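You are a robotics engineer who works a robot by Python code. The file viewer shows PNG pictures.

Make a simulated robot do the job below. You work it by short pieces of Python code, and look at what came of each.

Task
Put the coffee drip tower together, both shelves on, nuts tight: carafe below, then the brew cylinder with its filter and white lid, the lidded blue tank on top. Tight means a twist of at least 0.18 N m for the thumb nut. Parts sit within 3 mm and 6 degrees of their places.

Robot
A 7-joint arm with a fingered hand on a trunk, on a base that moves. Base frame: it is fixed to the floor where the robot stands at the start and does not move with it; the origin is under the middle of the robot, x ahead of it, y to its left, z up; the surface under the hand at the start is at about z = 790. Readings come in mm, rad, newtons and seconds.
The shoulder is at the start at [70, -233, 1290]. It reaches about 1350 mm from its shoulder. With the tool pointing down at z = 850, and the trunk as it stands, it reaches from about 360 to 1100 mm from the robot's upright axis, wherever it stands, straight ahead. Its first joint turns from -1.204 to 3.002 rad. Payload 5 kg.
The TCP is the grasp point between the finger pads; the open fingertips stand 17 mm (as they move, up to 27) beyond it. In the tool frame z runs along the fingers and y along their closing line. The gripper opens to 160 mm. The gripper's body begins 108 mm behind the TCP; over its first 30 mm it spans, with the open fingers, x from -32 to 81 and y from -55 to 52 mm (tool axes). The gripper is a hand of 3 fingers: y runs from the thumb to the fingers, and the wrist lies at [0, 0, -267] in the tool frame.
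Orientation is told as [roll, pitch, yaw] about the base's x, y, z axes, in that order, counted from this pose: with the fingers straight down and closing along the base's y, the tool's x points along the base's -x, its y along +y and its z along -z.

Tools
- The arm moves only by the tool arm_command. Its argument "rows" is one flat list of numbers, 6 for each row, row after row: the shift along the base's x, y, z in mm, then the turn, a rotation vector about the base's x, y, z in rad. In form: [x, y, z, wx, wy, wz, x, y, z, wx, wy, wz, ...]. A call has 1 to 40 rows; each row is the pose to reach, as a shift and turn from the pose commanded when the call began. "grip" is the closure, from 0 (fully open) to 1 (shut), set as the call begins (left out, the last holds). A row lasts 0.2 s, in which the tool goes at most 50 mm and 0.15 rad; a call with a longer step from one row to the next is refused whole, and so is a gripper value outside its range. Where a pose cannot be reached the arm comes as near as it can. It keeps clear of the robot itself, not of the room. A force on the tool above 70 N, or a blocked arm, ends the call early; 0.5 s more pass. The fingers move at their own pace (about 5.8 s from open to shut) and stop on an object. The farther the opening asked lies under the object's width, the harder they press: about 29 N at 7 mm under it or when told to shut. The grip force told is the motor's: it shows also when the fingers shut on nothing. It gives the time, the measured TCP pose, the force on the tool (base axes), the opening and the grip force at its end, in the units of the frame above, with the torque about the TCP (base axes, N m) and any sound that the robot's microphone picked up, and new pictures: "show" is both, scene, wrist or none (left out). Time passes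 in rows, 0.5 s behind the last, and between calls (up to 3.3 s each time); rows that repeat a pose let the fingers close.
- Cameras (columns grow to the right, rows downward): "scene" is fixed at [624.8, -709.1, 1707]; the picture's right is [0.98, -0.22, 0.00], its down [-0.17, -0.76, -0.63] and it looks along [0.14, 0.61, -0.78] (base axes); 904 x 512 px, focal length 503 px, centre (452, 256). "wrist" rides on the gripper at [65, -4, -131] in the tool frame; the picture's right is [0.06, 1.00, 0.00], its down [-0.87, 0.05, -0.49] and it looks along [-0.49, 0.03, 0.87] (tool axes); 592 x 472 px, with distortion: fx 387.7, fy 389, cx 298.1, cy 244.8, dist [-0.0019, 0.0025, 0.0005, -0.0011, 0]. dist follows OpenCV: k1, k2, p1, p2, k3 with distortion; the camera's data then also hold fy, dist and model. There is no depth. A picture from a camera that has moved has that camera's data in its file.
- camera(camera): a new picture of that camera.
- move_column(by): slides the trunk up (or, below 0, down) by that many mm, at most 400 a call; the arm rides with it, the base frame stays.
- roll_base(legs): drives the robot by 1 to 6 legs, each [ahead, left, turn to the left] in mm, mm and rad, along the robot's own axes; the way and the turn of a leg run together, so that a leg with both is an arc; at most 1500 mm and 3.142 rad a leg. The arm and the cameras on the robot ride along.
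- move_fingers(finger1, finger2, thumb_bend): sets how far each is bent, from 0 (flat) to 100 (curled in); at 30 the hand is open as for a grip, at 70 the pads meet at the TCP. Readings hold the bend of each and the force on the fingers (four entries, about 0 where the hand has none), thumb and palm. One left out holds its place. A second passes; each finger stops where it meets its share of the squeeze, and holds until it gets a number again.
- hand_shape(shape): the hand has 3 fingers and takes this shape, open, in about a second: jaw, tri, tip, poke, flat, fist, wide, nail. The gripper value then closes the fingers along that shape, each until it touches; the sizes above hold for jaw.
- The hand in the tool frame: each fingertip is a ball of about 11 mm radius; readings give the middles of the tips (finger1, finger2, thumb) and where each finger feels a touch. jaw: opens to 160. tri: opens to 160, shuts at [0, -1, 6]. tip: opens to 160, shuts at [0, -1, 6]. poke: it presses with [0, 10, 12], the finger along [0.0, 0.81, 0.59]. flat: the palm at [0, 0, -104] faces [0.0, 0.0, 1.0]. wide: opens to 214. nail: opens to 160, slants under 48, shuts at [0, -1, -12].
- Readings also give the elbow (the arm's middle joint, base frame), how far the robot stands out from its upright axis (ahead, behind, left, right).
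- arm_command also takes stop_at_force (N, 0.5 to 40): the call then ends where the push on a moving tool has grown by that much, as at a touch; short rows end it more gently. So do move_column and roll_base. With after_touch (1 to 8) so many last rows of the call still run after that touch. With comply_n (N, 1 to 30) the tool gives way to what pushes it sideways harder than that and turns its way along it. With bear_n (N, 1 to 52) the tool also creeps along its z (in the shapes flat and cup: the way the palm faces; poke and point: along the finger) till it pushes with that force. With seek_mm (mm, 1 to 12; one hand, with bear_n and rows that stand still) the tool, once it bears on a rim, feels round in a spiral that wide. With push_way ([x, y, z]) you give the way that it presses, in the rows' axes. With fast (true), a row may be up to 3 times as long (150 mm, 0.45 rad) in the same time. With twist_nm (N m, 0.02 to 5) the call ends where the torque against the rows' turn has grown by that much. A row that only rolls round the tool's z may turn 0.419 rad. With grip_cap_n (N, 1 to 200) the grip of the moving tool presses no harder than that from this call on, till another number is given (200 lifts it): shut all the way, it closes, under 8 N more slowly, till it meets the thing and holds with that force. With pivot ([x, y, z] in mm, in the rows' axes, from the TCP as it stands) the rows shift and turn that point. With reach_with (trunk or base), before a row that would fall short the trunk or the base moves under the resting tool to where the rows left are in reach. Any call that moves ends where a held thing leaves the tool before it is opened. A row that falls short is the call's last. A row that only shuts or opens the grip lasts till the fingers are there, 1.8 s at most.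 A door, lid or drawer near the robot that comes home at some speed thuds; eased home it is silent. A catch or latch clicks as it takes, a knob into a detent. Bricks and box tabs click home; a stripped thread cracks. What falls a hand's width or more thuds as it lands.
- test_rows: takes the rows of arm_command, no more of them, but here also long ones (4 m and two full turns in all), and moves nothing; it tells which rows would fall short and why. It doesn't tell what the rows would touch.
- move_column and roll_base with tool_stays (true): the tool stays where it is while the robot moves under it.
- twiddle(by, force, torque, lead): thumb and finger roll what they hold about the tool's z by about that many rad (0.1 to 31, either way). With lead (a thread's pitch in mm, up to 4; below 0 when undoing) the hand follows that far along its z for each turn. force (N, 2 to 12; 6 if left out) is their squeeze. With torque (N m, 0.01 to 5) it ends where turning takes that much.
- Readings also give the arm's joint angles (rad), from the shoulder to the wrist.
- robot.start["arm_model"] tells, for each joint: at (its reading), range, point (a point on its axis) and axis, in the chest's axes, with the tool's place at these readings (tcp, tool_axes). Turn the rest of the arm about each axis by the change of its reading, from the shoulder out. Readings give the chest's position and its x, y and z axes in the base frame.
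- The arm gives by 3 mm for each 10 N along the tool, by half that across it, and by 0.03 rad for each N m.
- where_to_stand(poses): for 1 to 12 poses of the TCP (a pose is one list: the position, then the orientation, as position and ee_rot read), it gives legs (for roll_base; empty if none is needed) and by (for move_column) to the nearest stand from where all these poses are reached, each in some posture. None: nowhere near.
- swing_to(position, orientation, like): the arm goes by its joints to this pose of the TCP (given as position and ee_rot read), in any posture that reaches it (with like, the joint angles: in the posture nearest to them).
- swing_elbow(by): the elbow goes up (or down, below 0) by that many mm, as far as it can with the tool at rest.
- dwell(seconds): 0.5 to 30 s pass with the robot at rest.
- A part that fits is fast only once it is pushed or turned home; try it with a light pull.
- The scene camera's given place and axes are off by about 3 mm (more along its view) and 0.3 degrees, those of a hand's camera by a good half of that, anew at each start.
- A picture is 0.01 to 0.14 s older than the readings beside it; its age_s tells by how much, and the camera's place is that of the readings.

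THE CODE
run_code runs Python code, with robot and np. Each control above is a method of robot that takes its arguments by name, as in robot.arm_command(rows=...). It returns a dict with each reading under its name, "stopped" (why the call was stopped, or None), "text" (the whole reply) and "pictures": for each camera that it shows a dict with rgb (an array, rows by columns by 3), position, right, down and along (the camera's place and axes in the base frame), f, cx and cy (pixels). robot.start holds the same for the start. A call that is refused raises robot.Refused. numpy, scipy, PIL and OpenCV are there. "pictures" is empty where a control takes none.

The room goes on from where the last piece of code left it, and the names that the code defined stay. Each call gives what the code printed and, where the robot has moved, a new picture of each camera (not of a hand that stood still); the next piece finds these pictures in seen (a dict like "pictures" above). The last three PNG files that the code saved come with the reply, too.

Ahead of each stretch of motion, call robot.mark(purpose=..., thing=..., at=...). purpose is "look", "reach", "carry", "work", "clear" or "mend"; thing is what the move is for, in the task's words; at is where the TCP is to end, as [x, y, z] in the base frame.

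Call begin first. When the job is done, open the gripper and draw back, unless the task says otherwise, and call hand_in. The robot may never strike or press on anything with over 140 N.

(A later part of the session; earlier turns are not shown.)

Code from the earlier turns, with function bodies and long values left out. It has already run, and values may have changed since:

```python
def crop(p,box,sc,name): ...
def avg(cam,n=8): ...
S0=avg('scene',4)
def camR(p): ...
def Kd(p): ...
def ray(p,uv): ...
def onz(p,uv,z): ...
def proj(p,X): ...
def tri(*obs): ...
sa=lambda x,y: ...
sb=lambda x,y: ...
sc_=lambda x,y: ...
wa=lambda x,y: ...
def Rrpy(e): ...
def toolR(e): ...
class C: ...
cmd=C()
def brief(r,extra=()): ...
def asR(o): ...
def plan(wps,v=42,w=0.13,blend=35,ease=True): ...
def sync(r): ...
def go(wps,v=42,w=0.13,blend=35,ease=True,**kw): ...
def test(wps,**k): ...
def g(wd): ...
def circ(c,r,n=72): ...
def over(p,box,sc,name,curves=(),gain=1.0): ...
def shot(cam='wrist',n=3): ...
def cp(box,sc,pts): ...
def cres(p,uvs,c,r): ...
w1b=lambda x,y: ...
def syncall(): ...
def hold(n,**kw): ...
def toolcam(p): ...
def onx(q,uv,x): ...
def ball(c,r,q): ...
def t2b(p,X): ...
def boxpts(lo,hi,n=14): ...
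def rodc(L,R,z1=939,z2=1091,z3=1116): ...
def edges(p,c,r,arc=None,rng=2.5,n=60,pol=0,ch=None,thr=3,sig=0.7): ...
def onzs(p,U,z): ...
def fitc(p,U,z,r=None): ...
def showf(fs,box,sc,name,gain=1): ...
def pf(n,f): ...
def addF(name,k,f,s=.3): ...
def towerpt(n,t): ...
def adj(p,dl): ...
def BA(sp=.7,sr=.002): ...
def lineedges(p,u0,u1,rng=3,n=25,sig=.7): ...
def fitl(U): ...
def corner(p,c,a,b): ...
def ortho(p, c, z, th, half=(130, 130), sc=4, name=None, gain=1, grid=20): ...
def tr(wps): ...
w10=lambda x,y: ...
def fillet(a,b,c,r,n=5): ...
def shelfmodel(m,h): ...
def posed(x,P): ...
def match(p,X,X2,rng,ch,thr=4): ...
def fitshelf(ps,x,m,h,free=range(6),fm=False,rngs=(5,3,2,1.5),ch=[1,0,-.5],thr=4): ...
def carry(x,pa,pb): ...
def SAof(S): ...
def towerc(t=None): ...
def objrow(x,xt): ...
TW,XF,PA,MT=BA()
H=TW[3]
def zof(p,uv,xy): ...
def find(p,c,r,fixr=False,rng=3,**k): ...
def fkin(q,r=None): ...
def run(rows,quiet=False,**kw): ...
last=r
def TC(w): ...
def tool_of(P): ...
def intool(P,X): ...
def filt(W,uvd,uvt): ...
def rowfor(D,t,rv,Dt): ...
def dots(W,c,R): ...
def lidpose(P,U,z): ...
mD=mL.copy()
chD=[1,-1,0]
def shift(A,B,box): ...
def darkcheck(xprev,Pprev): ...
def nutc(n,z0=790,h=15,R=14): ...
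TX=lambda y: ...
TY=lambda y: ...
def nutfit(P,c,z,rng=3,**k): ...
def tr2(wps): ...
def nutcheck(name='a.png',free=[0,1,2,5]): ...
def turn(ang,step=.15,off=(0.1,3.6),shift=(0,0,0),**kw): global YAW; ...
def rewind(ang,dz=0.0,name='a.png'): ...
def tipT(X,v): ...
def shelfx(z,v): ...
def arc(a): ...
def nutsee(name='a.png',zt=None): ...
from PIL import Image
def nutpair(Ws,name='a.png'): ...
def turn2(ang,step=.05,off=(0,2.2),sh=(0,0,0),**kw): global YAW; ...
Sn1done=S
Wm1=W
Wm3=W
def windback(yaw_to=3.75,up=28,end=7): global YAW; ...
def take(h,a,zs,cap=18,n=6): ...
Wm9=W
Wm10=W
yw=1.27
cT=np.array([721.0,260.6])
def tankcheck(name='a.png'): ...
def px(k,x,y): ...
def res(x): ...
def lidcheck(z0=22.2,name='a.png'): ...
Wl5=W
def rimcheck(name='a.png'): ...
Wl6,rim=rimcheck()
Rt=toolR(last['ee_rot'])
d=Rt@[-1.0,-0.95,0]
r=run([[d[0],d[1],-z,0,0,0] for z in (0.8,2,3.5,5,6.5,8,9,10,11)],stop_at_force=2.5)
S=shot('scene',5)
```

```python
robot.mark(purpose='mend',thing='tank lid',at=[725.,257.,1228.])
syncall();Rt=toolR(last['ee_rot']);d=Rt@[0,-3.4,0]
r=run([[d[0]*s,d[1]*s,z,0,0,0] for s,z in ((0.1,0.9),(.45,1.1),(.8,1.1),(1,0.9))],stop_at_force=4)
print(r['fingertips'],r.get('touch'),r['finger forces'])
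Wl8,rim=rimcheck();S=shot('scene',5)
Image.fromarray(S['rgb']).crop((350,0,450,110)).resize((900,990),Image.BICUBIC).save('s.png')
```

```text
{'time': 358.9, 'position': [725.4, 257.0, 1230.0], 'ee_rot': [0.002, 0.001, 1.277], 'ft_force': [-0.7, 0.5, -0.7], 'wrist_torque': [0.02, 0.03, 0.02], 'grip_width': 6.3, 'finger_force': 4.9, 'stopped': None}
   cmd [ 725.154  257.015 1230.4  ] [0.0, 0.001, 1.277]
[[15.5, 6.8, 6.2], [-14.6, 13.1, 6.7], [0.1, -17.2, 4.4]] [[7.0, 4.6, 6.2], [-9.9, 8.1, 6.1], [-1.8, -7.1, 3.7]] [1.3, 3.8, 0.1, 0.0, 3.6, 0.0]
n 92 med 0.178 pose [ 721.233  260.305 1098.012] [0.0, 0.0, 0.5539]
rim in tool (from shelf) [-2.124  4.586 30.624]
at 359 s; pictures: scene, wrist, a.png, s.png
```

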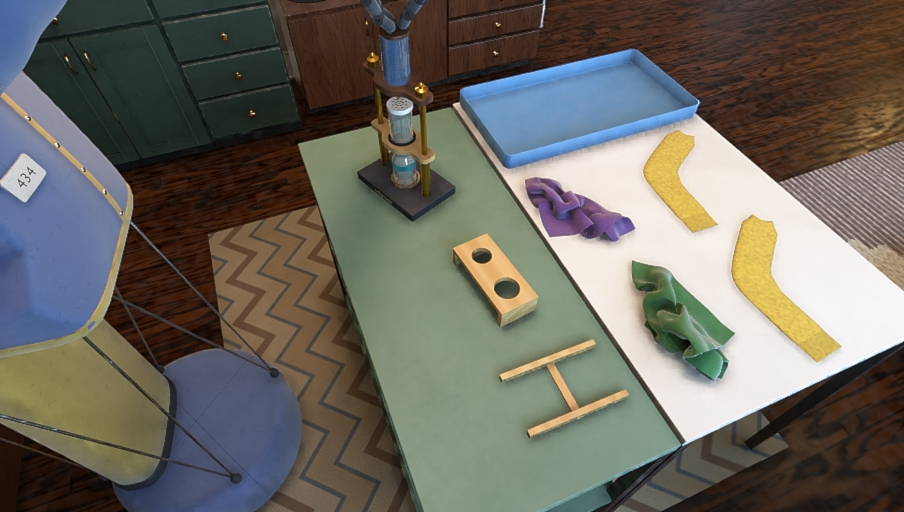

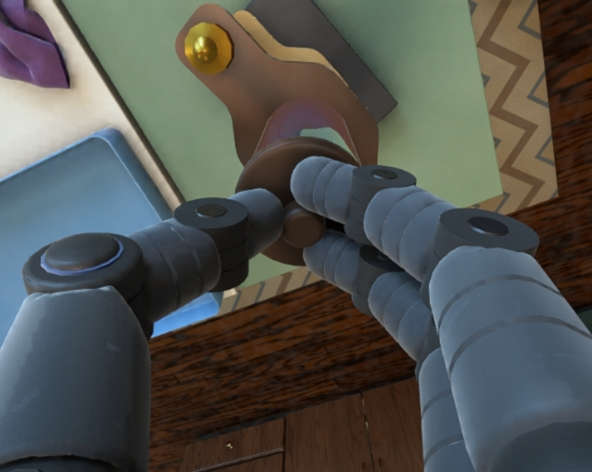

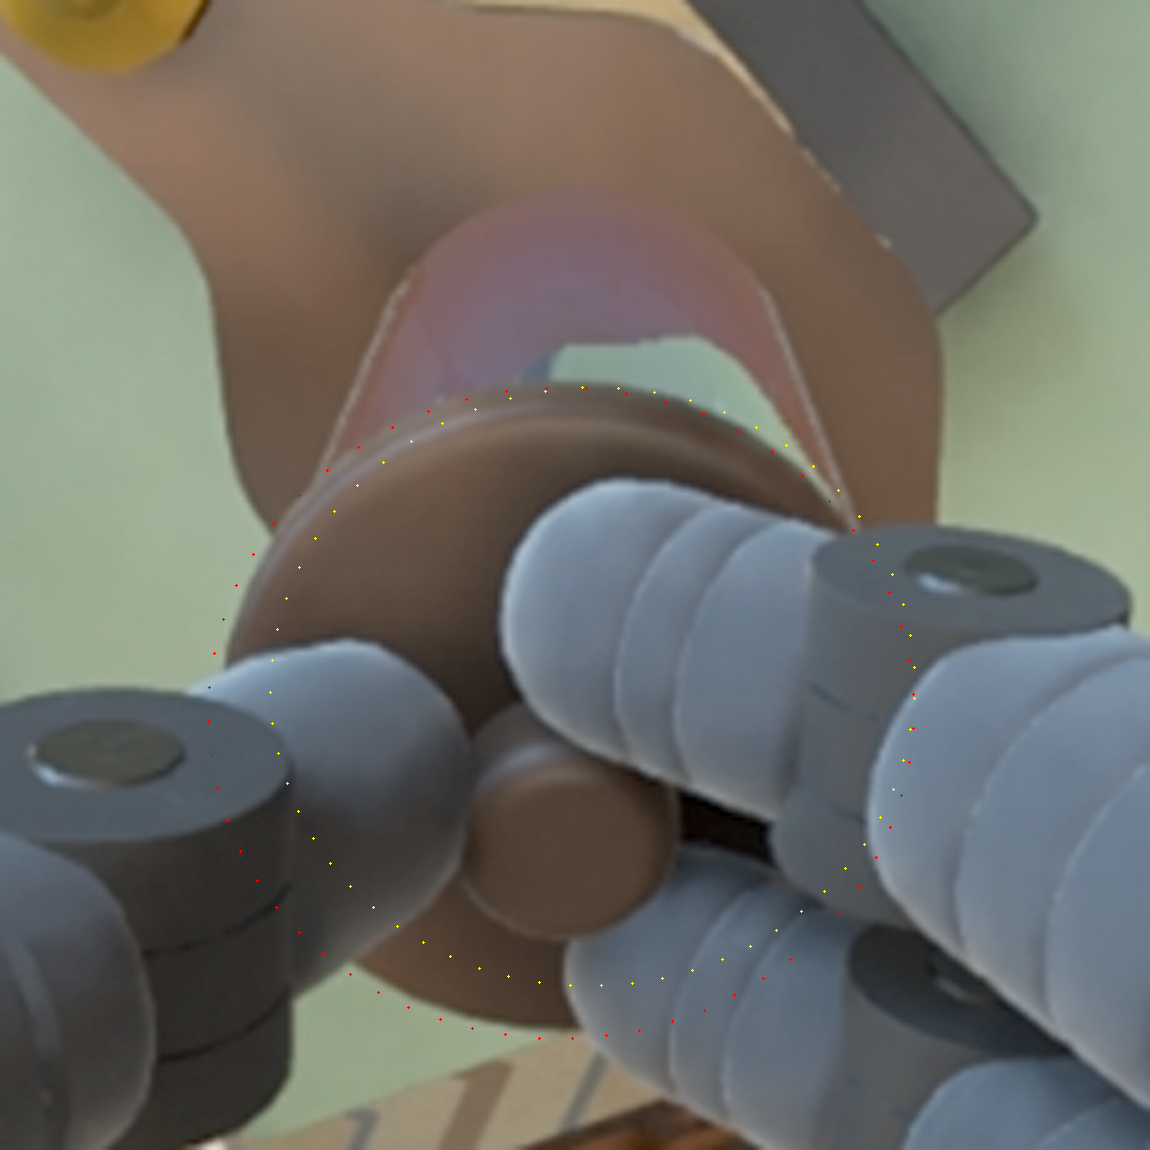

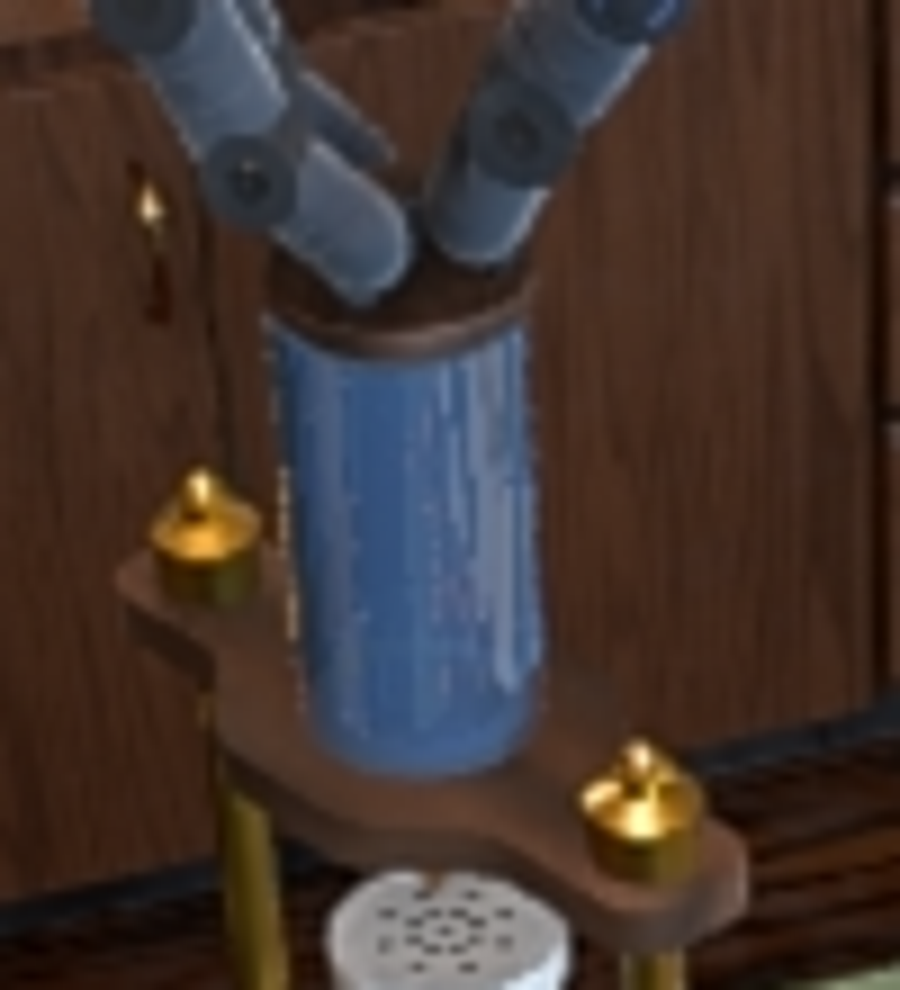

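```python
syncall();Rt=toolR(last['ee_rot']);d=Rt@[-0.3,2.1,0]
robot.mark(purpose='work',thing='tank lid',at=[723.,258.,1226.])
r=run([[d[0]*s,d[1]*s,-z,0,0,0] for s,z in ((0.4,0.5),(.8,1.3),(1,2.2),(1,3.1),(1,4),(1,4.9),(1,5.8))],stop_at_force=4)
print(r['fingertips'],r.get('touch'),r['finger forces'])
Wl9,rim=rimcheck();S=shot('scene',5)
Image.fromarray(S['rgb']).crop((350,0,450,110)).resize((900,990),Image.BICUBIC).save('s.png')
```

```text
{'time': 361.1, 'position': [723.7, 256.2, 1226.3], 'ee_rot': [0.0, 0.001, 1.277], 'ft_force': [0.6, 0.1, 1.1], 'wrist_torque': [-0.03, -0.06, 0.02], 'grip_width': 6.3, 'finger_force': 6.0, 'stopped': "stopped in row 7: the force on the tool changed by as much as was asked; the commanded pose now lies on the row's line, as far along as the tool got"}
   cmd [ 723.7  256.2 1226.3] [0.002, 0.001, 1.277]
[[15.0, 6.3, 5.7], [-14.6, 13.1, 6.7], [0.1, -17.2, 4.4]] [[6.5, 3.3, 6.1], [-9.3, 7.0, 6.7], [-0.8, -9.1, 6.8]] [1.7, 4.3, 0.0, 0.0, 6.3, 0.0]
n 85 med 0.132 pose [ 719.696  260.579 1098.46 ] [0.0, 0.0, 0.5565]
rim in tool (from shelf) [-2.362  1.961 27.592]
at 361 s; pictures: scene, wrist, a.png, s.png
```

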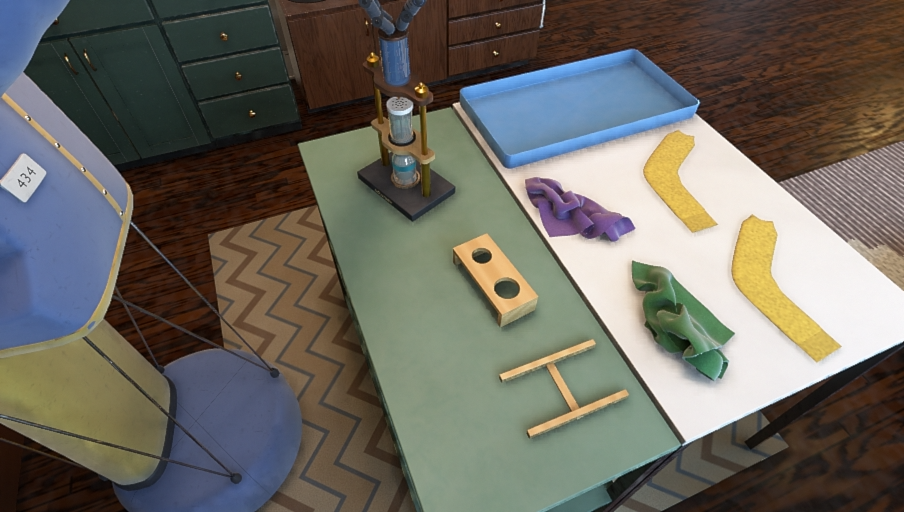

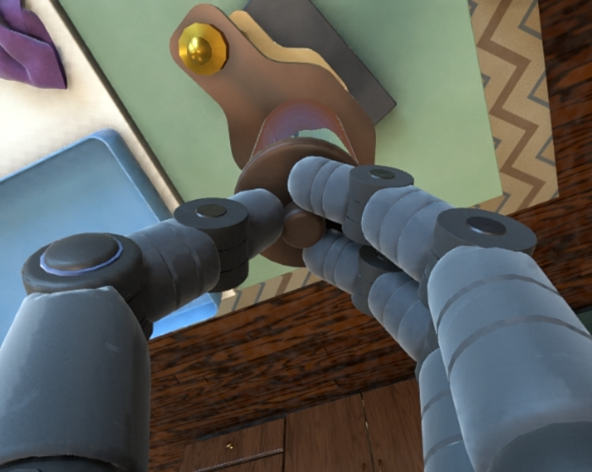

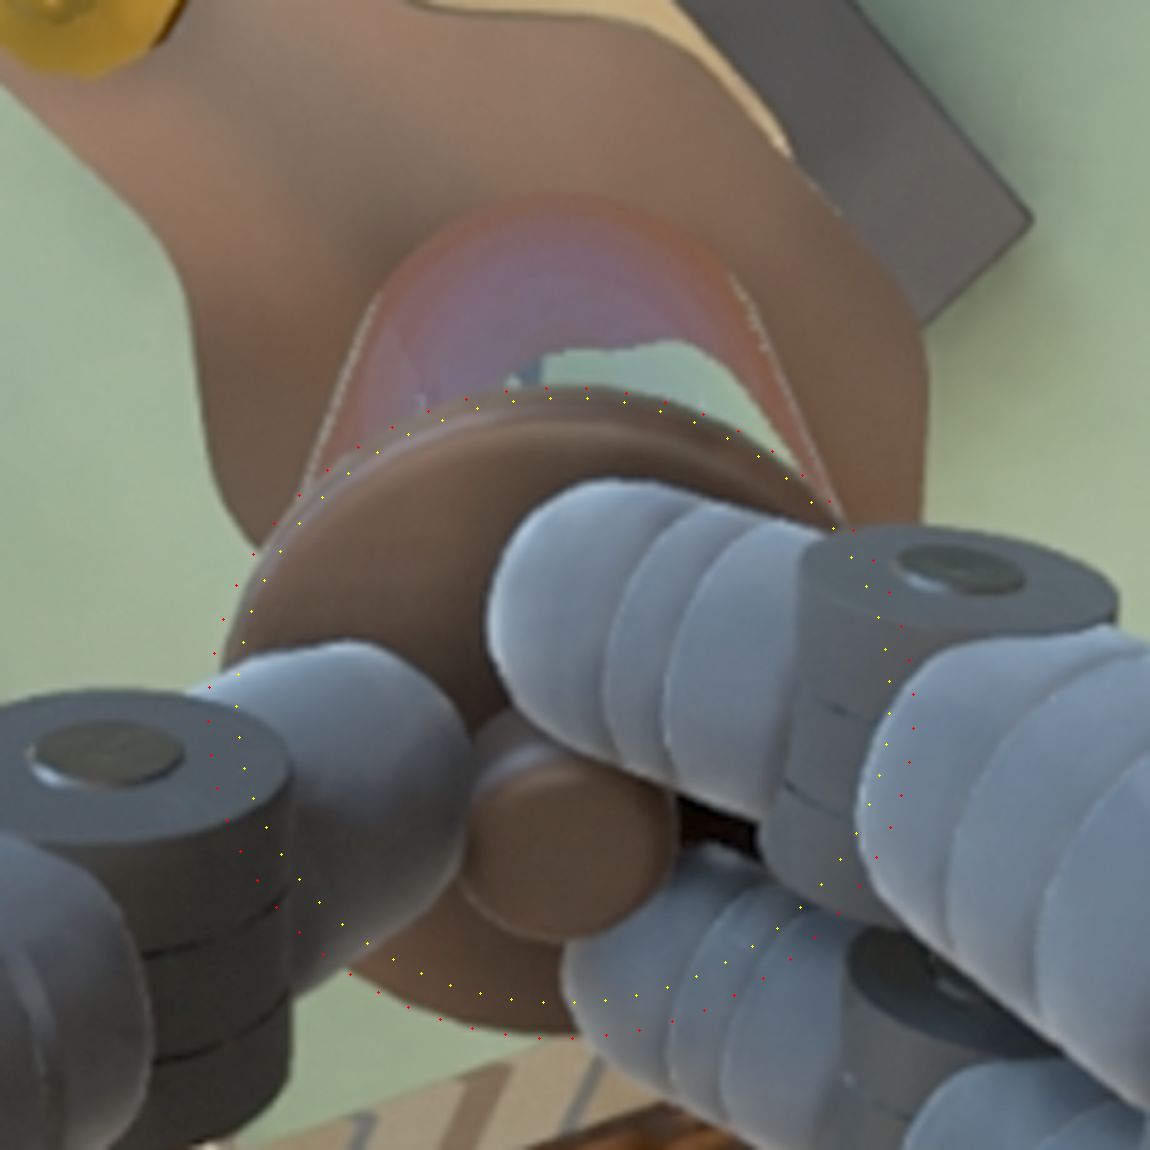

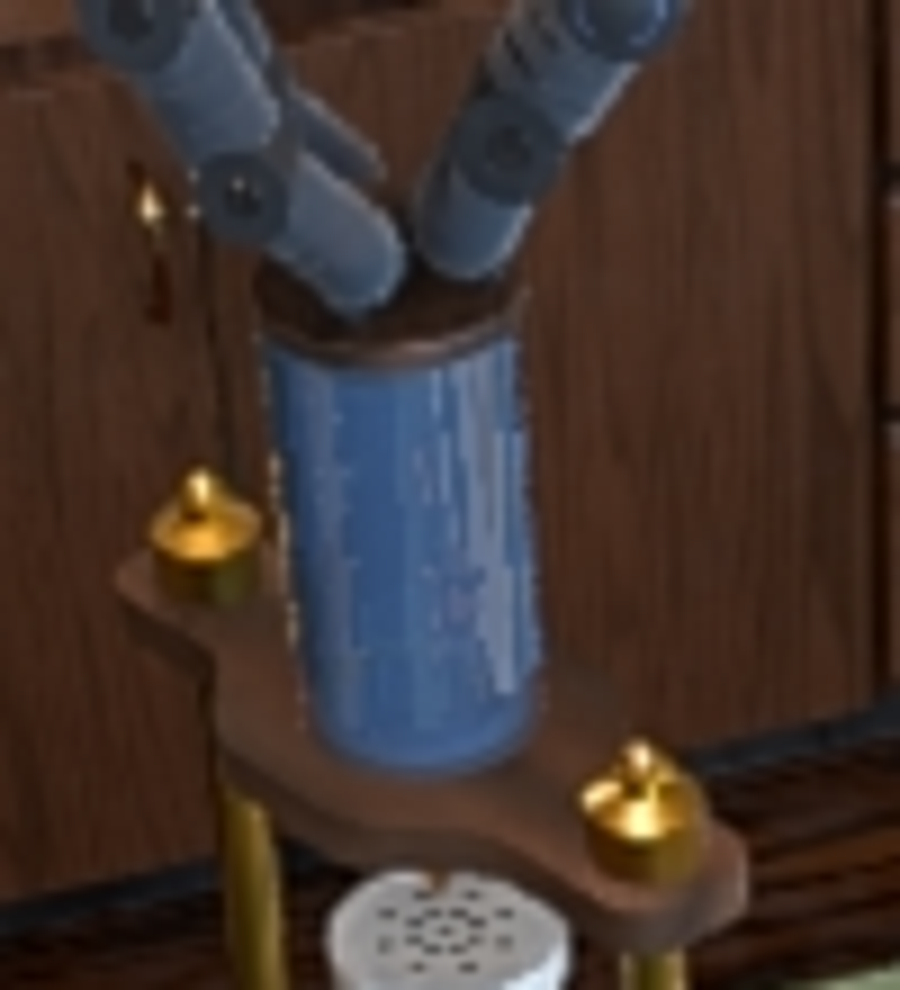

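```python
syncall();p=cmd.p.copy()
robot.mark(purpose='clear',thing='tank lid',at=[float(p[0]),float(p[1]),1290.])
r=run([[0,0,z,0,0,0] for z in (0.2,0.5,1,2,5,14,32,52,64)],grip=g(45),grip_cap_n=200)
print(r.get('touch'))
W=shot();P=adj(W,MT);Wl10=W;S=shot('scene',6);Sl10=S
x,_=fitshelf([P],[*cT,1099,0,0,0.554],mD,H,free=[0,1,2,5],ch=chD,thr=2,rngs=(6,4,3,2,1.5))
c=x[:3]+[0.985,-0.15,101.7]
over(P,(190,40,420,270),5,'a.png',[circ(c+[0,0,5],29.3,60),circ(c,29.9,60),circ(c+[0,0,24.5],7,30),circ(x[:3],28.6,60)],gain=1.4)
Image.fromarray(S['rgb']).crop((335,0,475,230)).resize((840,1380),Image.BICUBIC).save('s.png')
```

```text
{'time': 364.2, 'position': [723.3, 259.1, 1291.2], 'ee_rot': [0.0, 0.001, 1.277], 'ft_force': [-1.4, -0.1, 0.3], 'wrist_torque': [-0.01, 0.01, 0.0], 'grip_width': 45.7, 'finger_force': 0.1, 'stopped': None}
   cmd [ 723.7  256.2 1290.3] [0.0, 0.001, 1.277]
None
n 111 med 0.197 pose [ 721.087  260.012 1098.375] [0.0, 0.0, 0.5549]
at 364 s; pictures: scene, wrist, a.png, s.png
```

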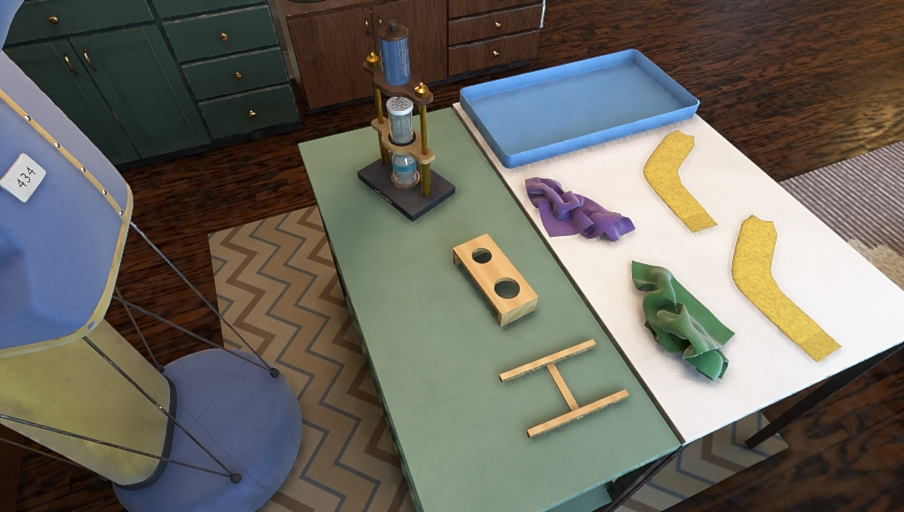

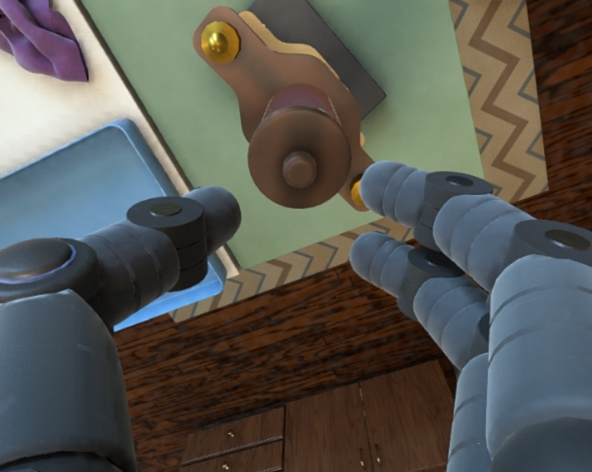

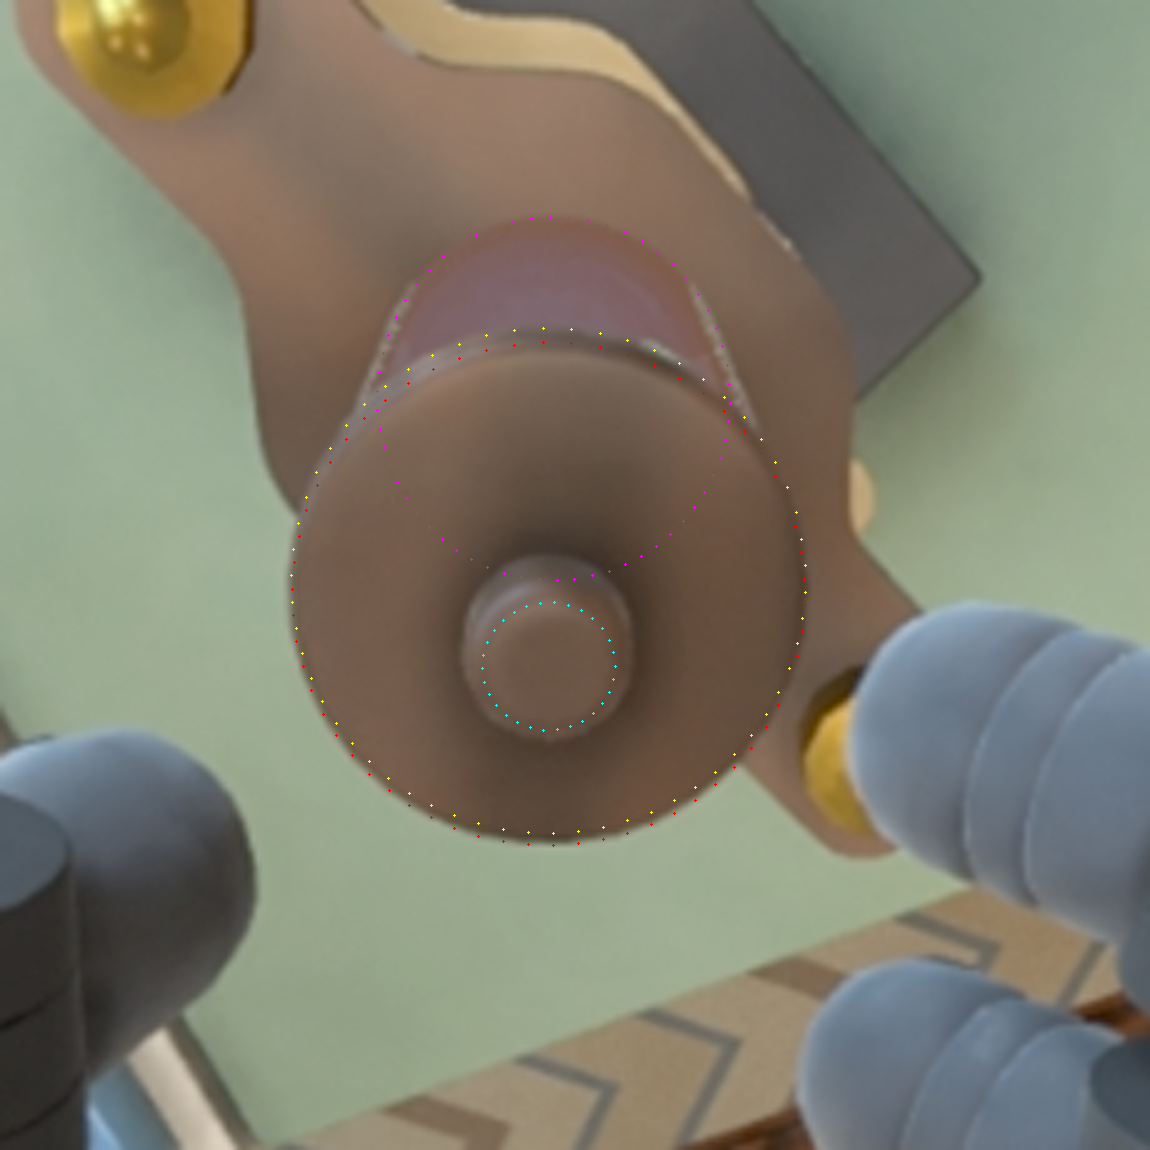

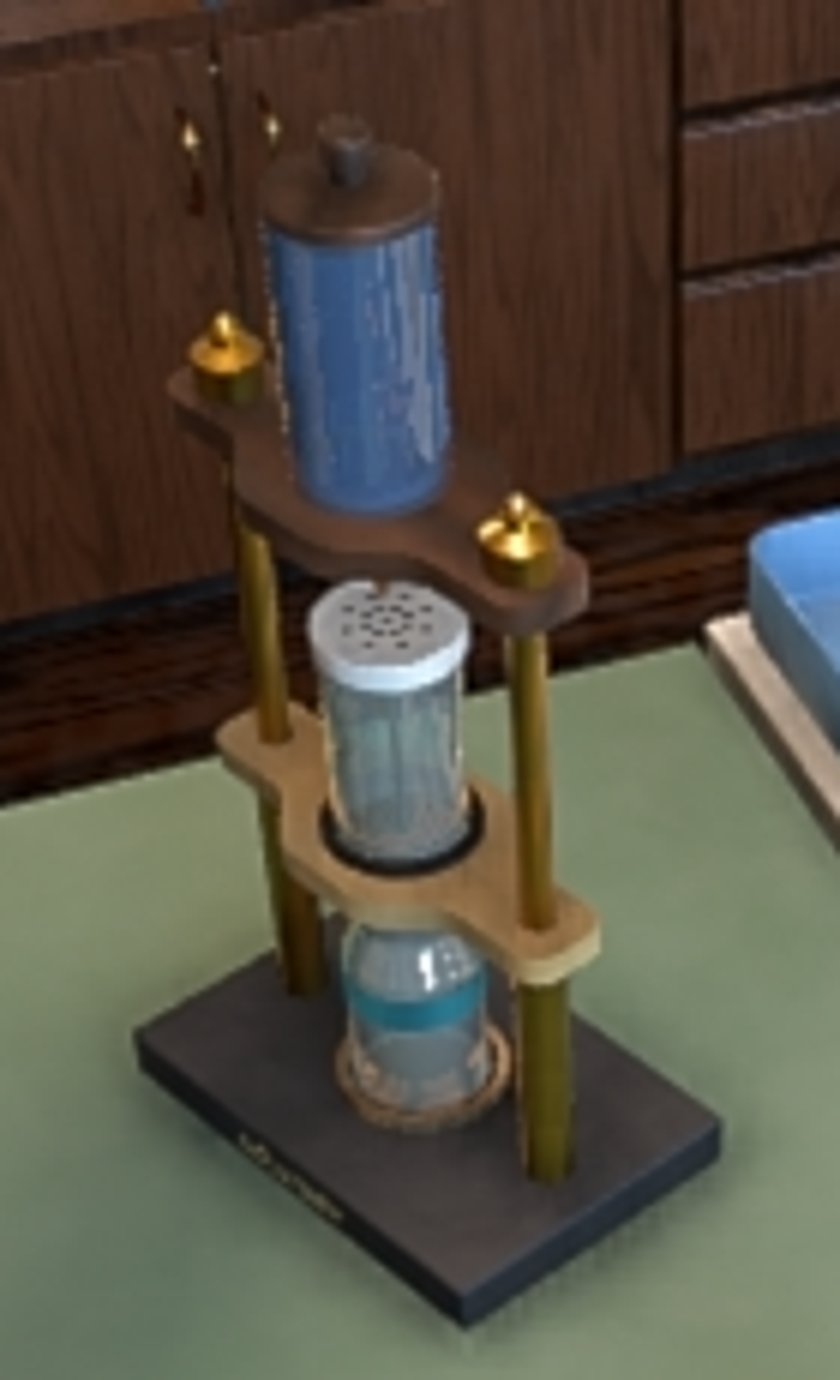

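```python
names=['S11','S22','S33','S40','S47','Sn1done','Sl10']
im=Image.new('RGB',(1600,1200))
for i,k in enumerate(names):
    im.paste(Image.fromarray(globals()[k]['rgb']).crop((385,140,425,200)).resize((400,600),Image.BICUBIC),(400*(i%4),600*(i//4)))
im.save('a.png')
for k in ['S22','S33','S40','S47']:
    for lab,bx in dict(band=(390,163,419,174),baseR=(440,180,460,200),baseF=(400,205,430,224),rodR=(418,168,434,190),wlid=(386,97,415,116),cyl=(386,118,416,132)).items():
        try: print(k,lab,shift(globals()[k],Sn1done,bx),shift(globals()[k],Sl10,bx))
        except Exception as e: print(k,lab,'-')
```

```text
S22 band (array([-0.25,  0.1 ], dtype=float32), 0.988) (array([-0.34,  0.07], dtype=float32), 0.975)
S22 baseR (array([-0.51,  0.2 ], dtype=float32), 0.952) (array([-0.39,  0.13], dtype=float32), 0.961)
S22 baseF (array([-0.13,  0.18], dtype=float32), 0.95) (array([-0.36,  0.11], dtype=float32), 0.97)
S22 rodR (array([0.11, 0.38], dtype=float32), 0.891) (array([0.13, 0.16], dtype=float32), 0.902)
S22 wlid (array([ 0.1 , -3.91], dtype=float32), 0.833) (array([ 0.22, -2.87], dtype=float32), 0.764)
S22 cyl (array([-0.11, -2.49], dtype=float32), 0.827) (array([-0.5 , -2.25], dtype=float32), 0.706)
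S33 band (array([-0.28,  0.12], dtype=float32), 0.988) (array([-0.33,  0.1 ], dtype=float32), 0.975)
S33 baseR (array([-0.45,  0.23], dtype=float32), 0.95) (array([-0.39,  0.13], dtype=float32), 0.967)
S33 baseF (array([-0.29,  0.12], dtype=float32), 0.964) (array([-0.48,  0.12], dtype=float32), 0.958)
S33 rodR (array([0.08, 0.41], dtype=float32), 0.899) (array([0.14, 0.18], dtype=float32), 0.921)
S33 wlid (array([-0.18, -3.8 ], dtype=float32), 0.866) (array([-0.08, -2.84], dtype=float32), 0.801)
S33 cyl (array([0.01, 0.08], dtype=float32), 0.851) (array([0.03, 0.03], dtype=float32), 0.852)
S40 band (array([-0.33,  0.09], dtype=float32), 0.961) (array([-0.41,  0.05], dtype=float32), 0.935)
S40 baseR -
S40 baseF -
S40 rodR (array([0.22, 0.18], dtype=float32), 0.876) (array([ 0.17, -0.14], dtype=float32), 0.788)
S40 wlid (array([-0.54,  1.05], dtype=float32), 0.949) (array([-0.14,  2.37], dtype=float32), 0.784)
S40 cyl -
S47 band (array([-0.24,  0.13], dtype=float32), 0.984) (array([-0.31,  0.14], dtype=float32), 0.972)
S47 baseR (array([-0.38,  0.23], dtype=float32), 0.963) (array([-0.29,  0.13], dtype=float32), 0.978)
S47 baseF (array([-0.26,  0.13], dtype=float32), 0.965) (array([-0.44,  0.11], dtype=float32), 0.961)
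S47 rodR (array([0.08, 0.53], dtype=float32), 0.951) (array([0.12, 0.25], dtype=float32), 0.922)
S47 wlid (array([-0.29, -0.31], dtype=float32), 0.834) (array([-0.22,  0.27], dtype=float32), 0.962)
S47 cyl (array([-0.67, -0.73], dtype=float32), 0.804) (array([-0.23, -0.35], dtype=float32), 0.951)
at 364 s; pictures: a.png
```

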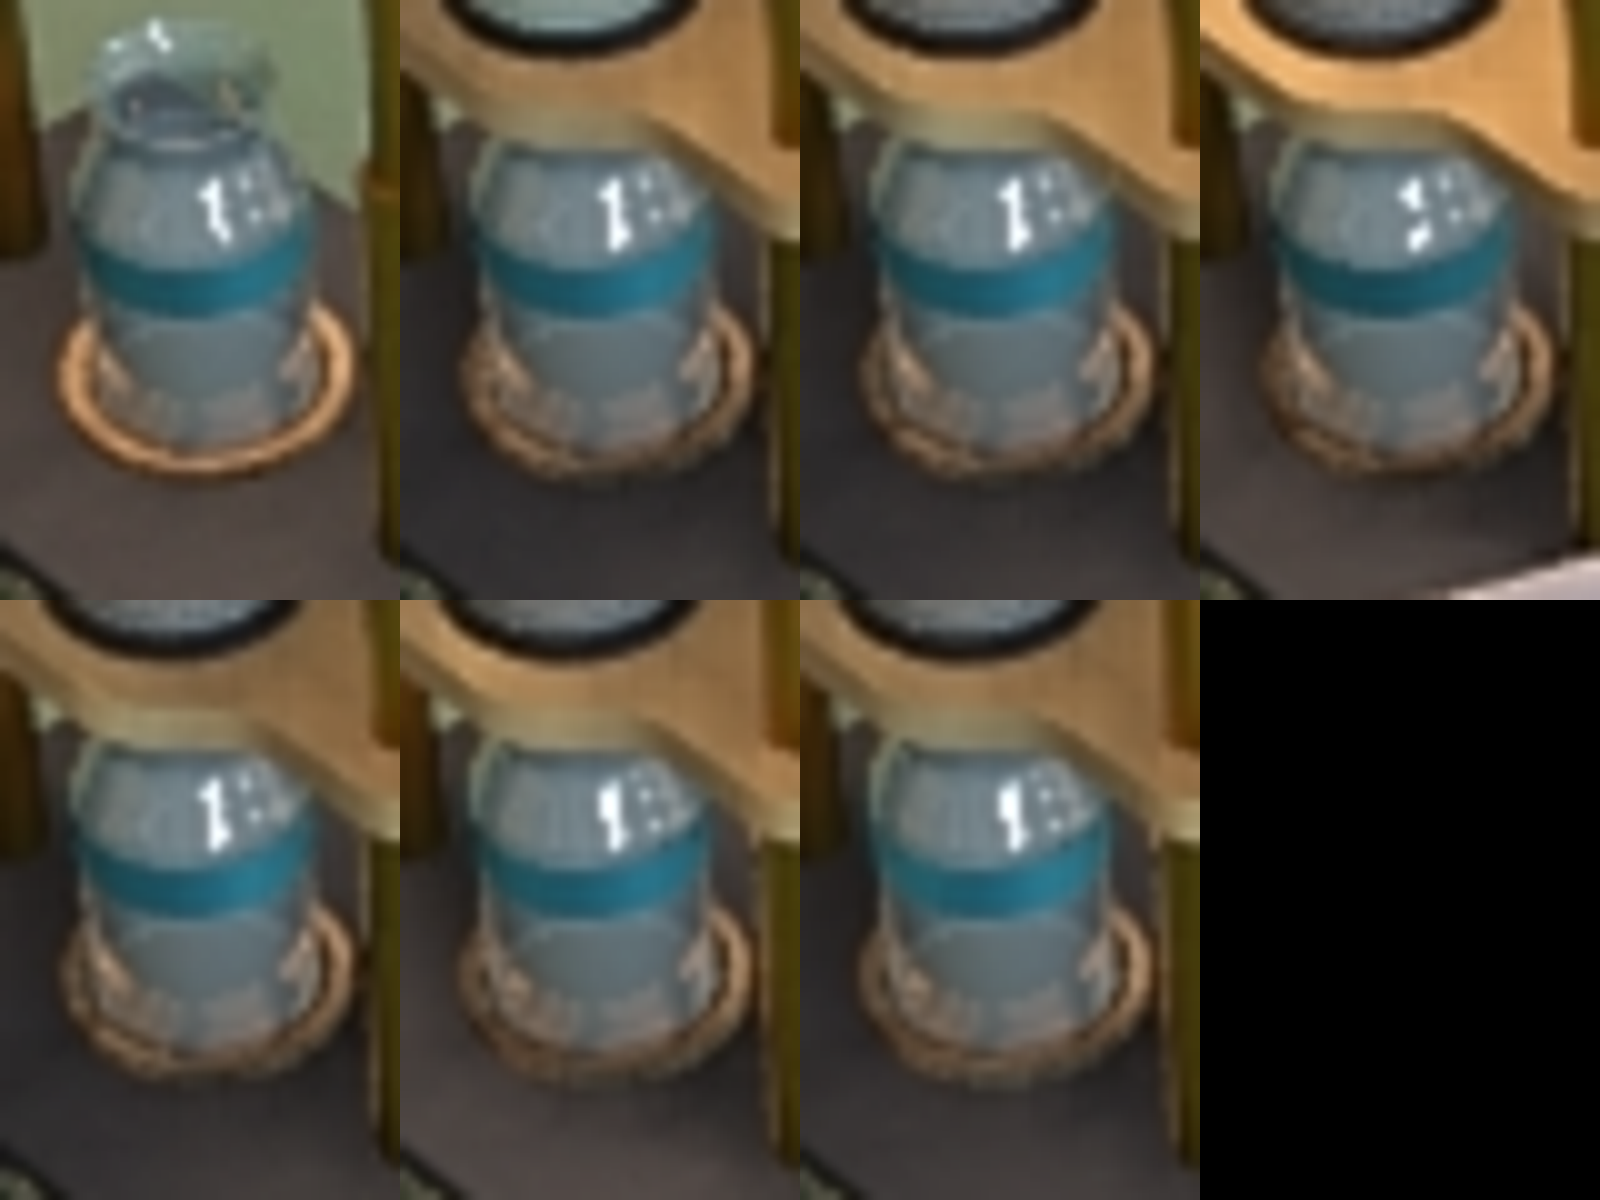

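```python
obs=[(adj(Wm1,MT),[60+1018/3,141/3]),(adj(Wm3,MT),[60+1100/3,160/3]),(adj(Wm10,MT),[60+427/3,86/3]),(adj(Wm9,MT),[60+643/3,30/3])]
print('white lid centre',tri(*obs))
syncall();p=cmd.p.copy();tg=[650.,60.,1290.]
rows=plan([([p[0]-10,p[1]-30,1305],yw),(tg,1.0)],v=30)
t_=robot.test_rows(rows=[float(v) for v in rows.ravel()])['text'];assert t_.startswith('every'),t_
robot.mark(purpose='clear',thing='coffee drip tower',at=tg)
r=run(rows,grip=0.0)
S=shot('scene',5);W=shot()
im=Image.new('RGB',(1240,1000));
im.paste(Image.fromarray(S0['rgb']).crop((284,0,904,500)),(0,0));im.paste(Image.fromarray(S['rgb']).crop((284,0,904,500)),(620,0))
im=im.crop((0,0,1240,500));im.save('a.png')
print(shift(Sl10,S,(360,15,435,110)))
```

```text
white lid centre (array([ 721.98 ,  261.421, 1046.136]), [2.12, 1.22, 3.28, 5.56])
{'time': 366.5, 'position': [650.6, 59.8, 1289.8], 'ee_rot': [-0.002, 0.003, 1.002], 'ft_force': [-0.8, 0.0, -0.8], 'wrist_torque': [0.03, 0.03, -0.01], 'grip_width': 159.8, 'finger_force': 0.0, 'stopped': None}
   cmd [ 650.   60. 1290.] [0.0, 0.0, 1.0]
(array([-0.11,  0.16], dtype=float32), 0.824)
at 366 s; pictures: scene, wrist, a.png
```

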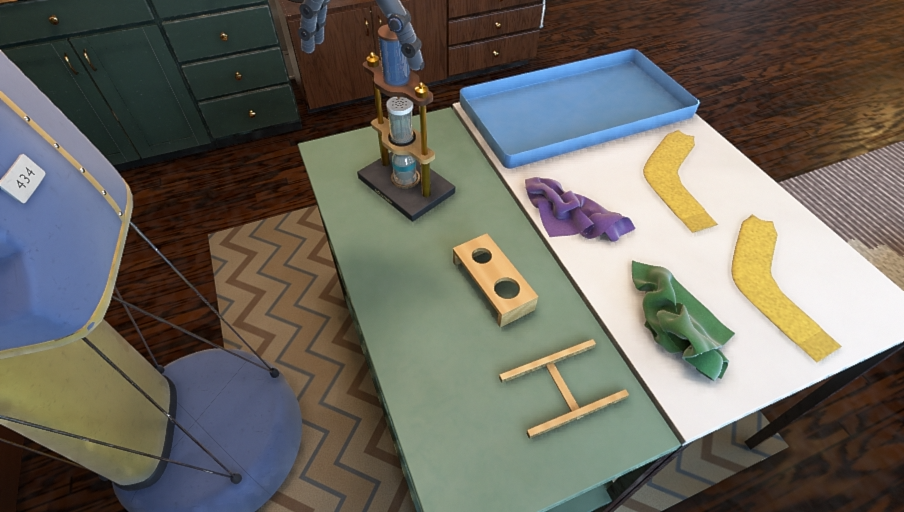

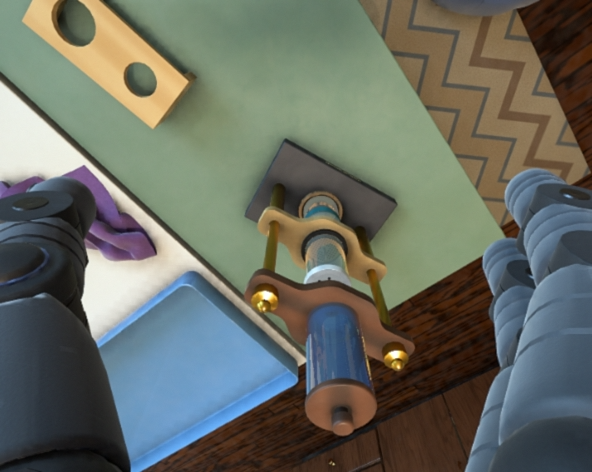

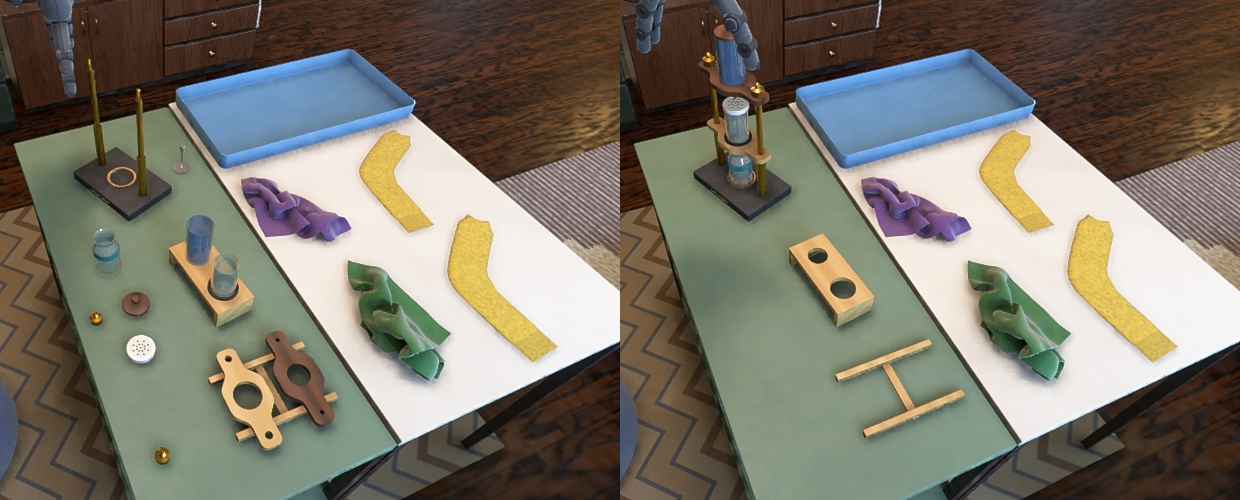

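```python
print(tri(*obs[:3],(SAof(Sl10),[335+388/6,621/6])))
for Pp,u in obs[:3]: print(onz(Pp,u,1040))
P=adj(W,MT)
x,_=fitshelf([P],[*cT,1099,0,0,0.554],mD,H,free=[0,1],ch=chD,thr=2,rngs=(4,3,2,1.5));c=x[:2]
over(P,(230,170,430,450),5,'a.png',[circ([*c,1206],29.3,50),circ([*c,1099.3],28.6,50),circ([*c,1040],27,50),circ([*c,1225.5],7,20)],gain=1.3)
```

```text
(array([ 722.498,  258.509, 1039.63 ]), [0.32, 0.6, 0.37, 0.17])
[ 722.668  258.297 1040.   ]
[ 722.462  259.233 1040.   ]
[ 722.498  258.152 1040.   ]
n 134 med 0.181 pose [ 720.304  260.56  1099.   ] [0.0, 0.0, 0.554]
at 366 s; pictures: a.png
```

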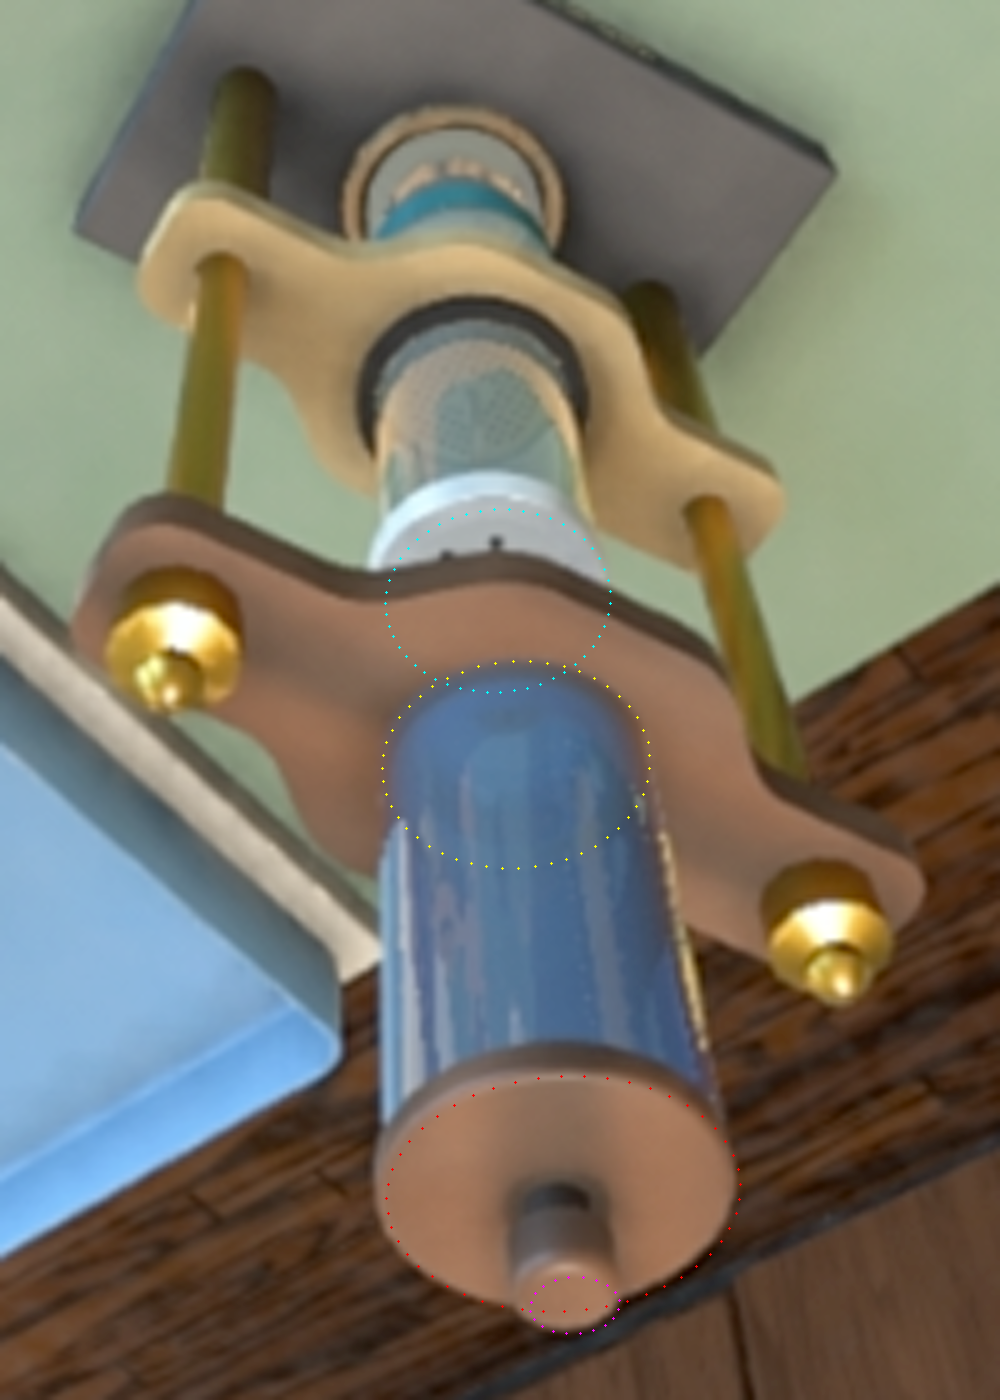

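Request:
hand_in()

```text
Handed in.
```

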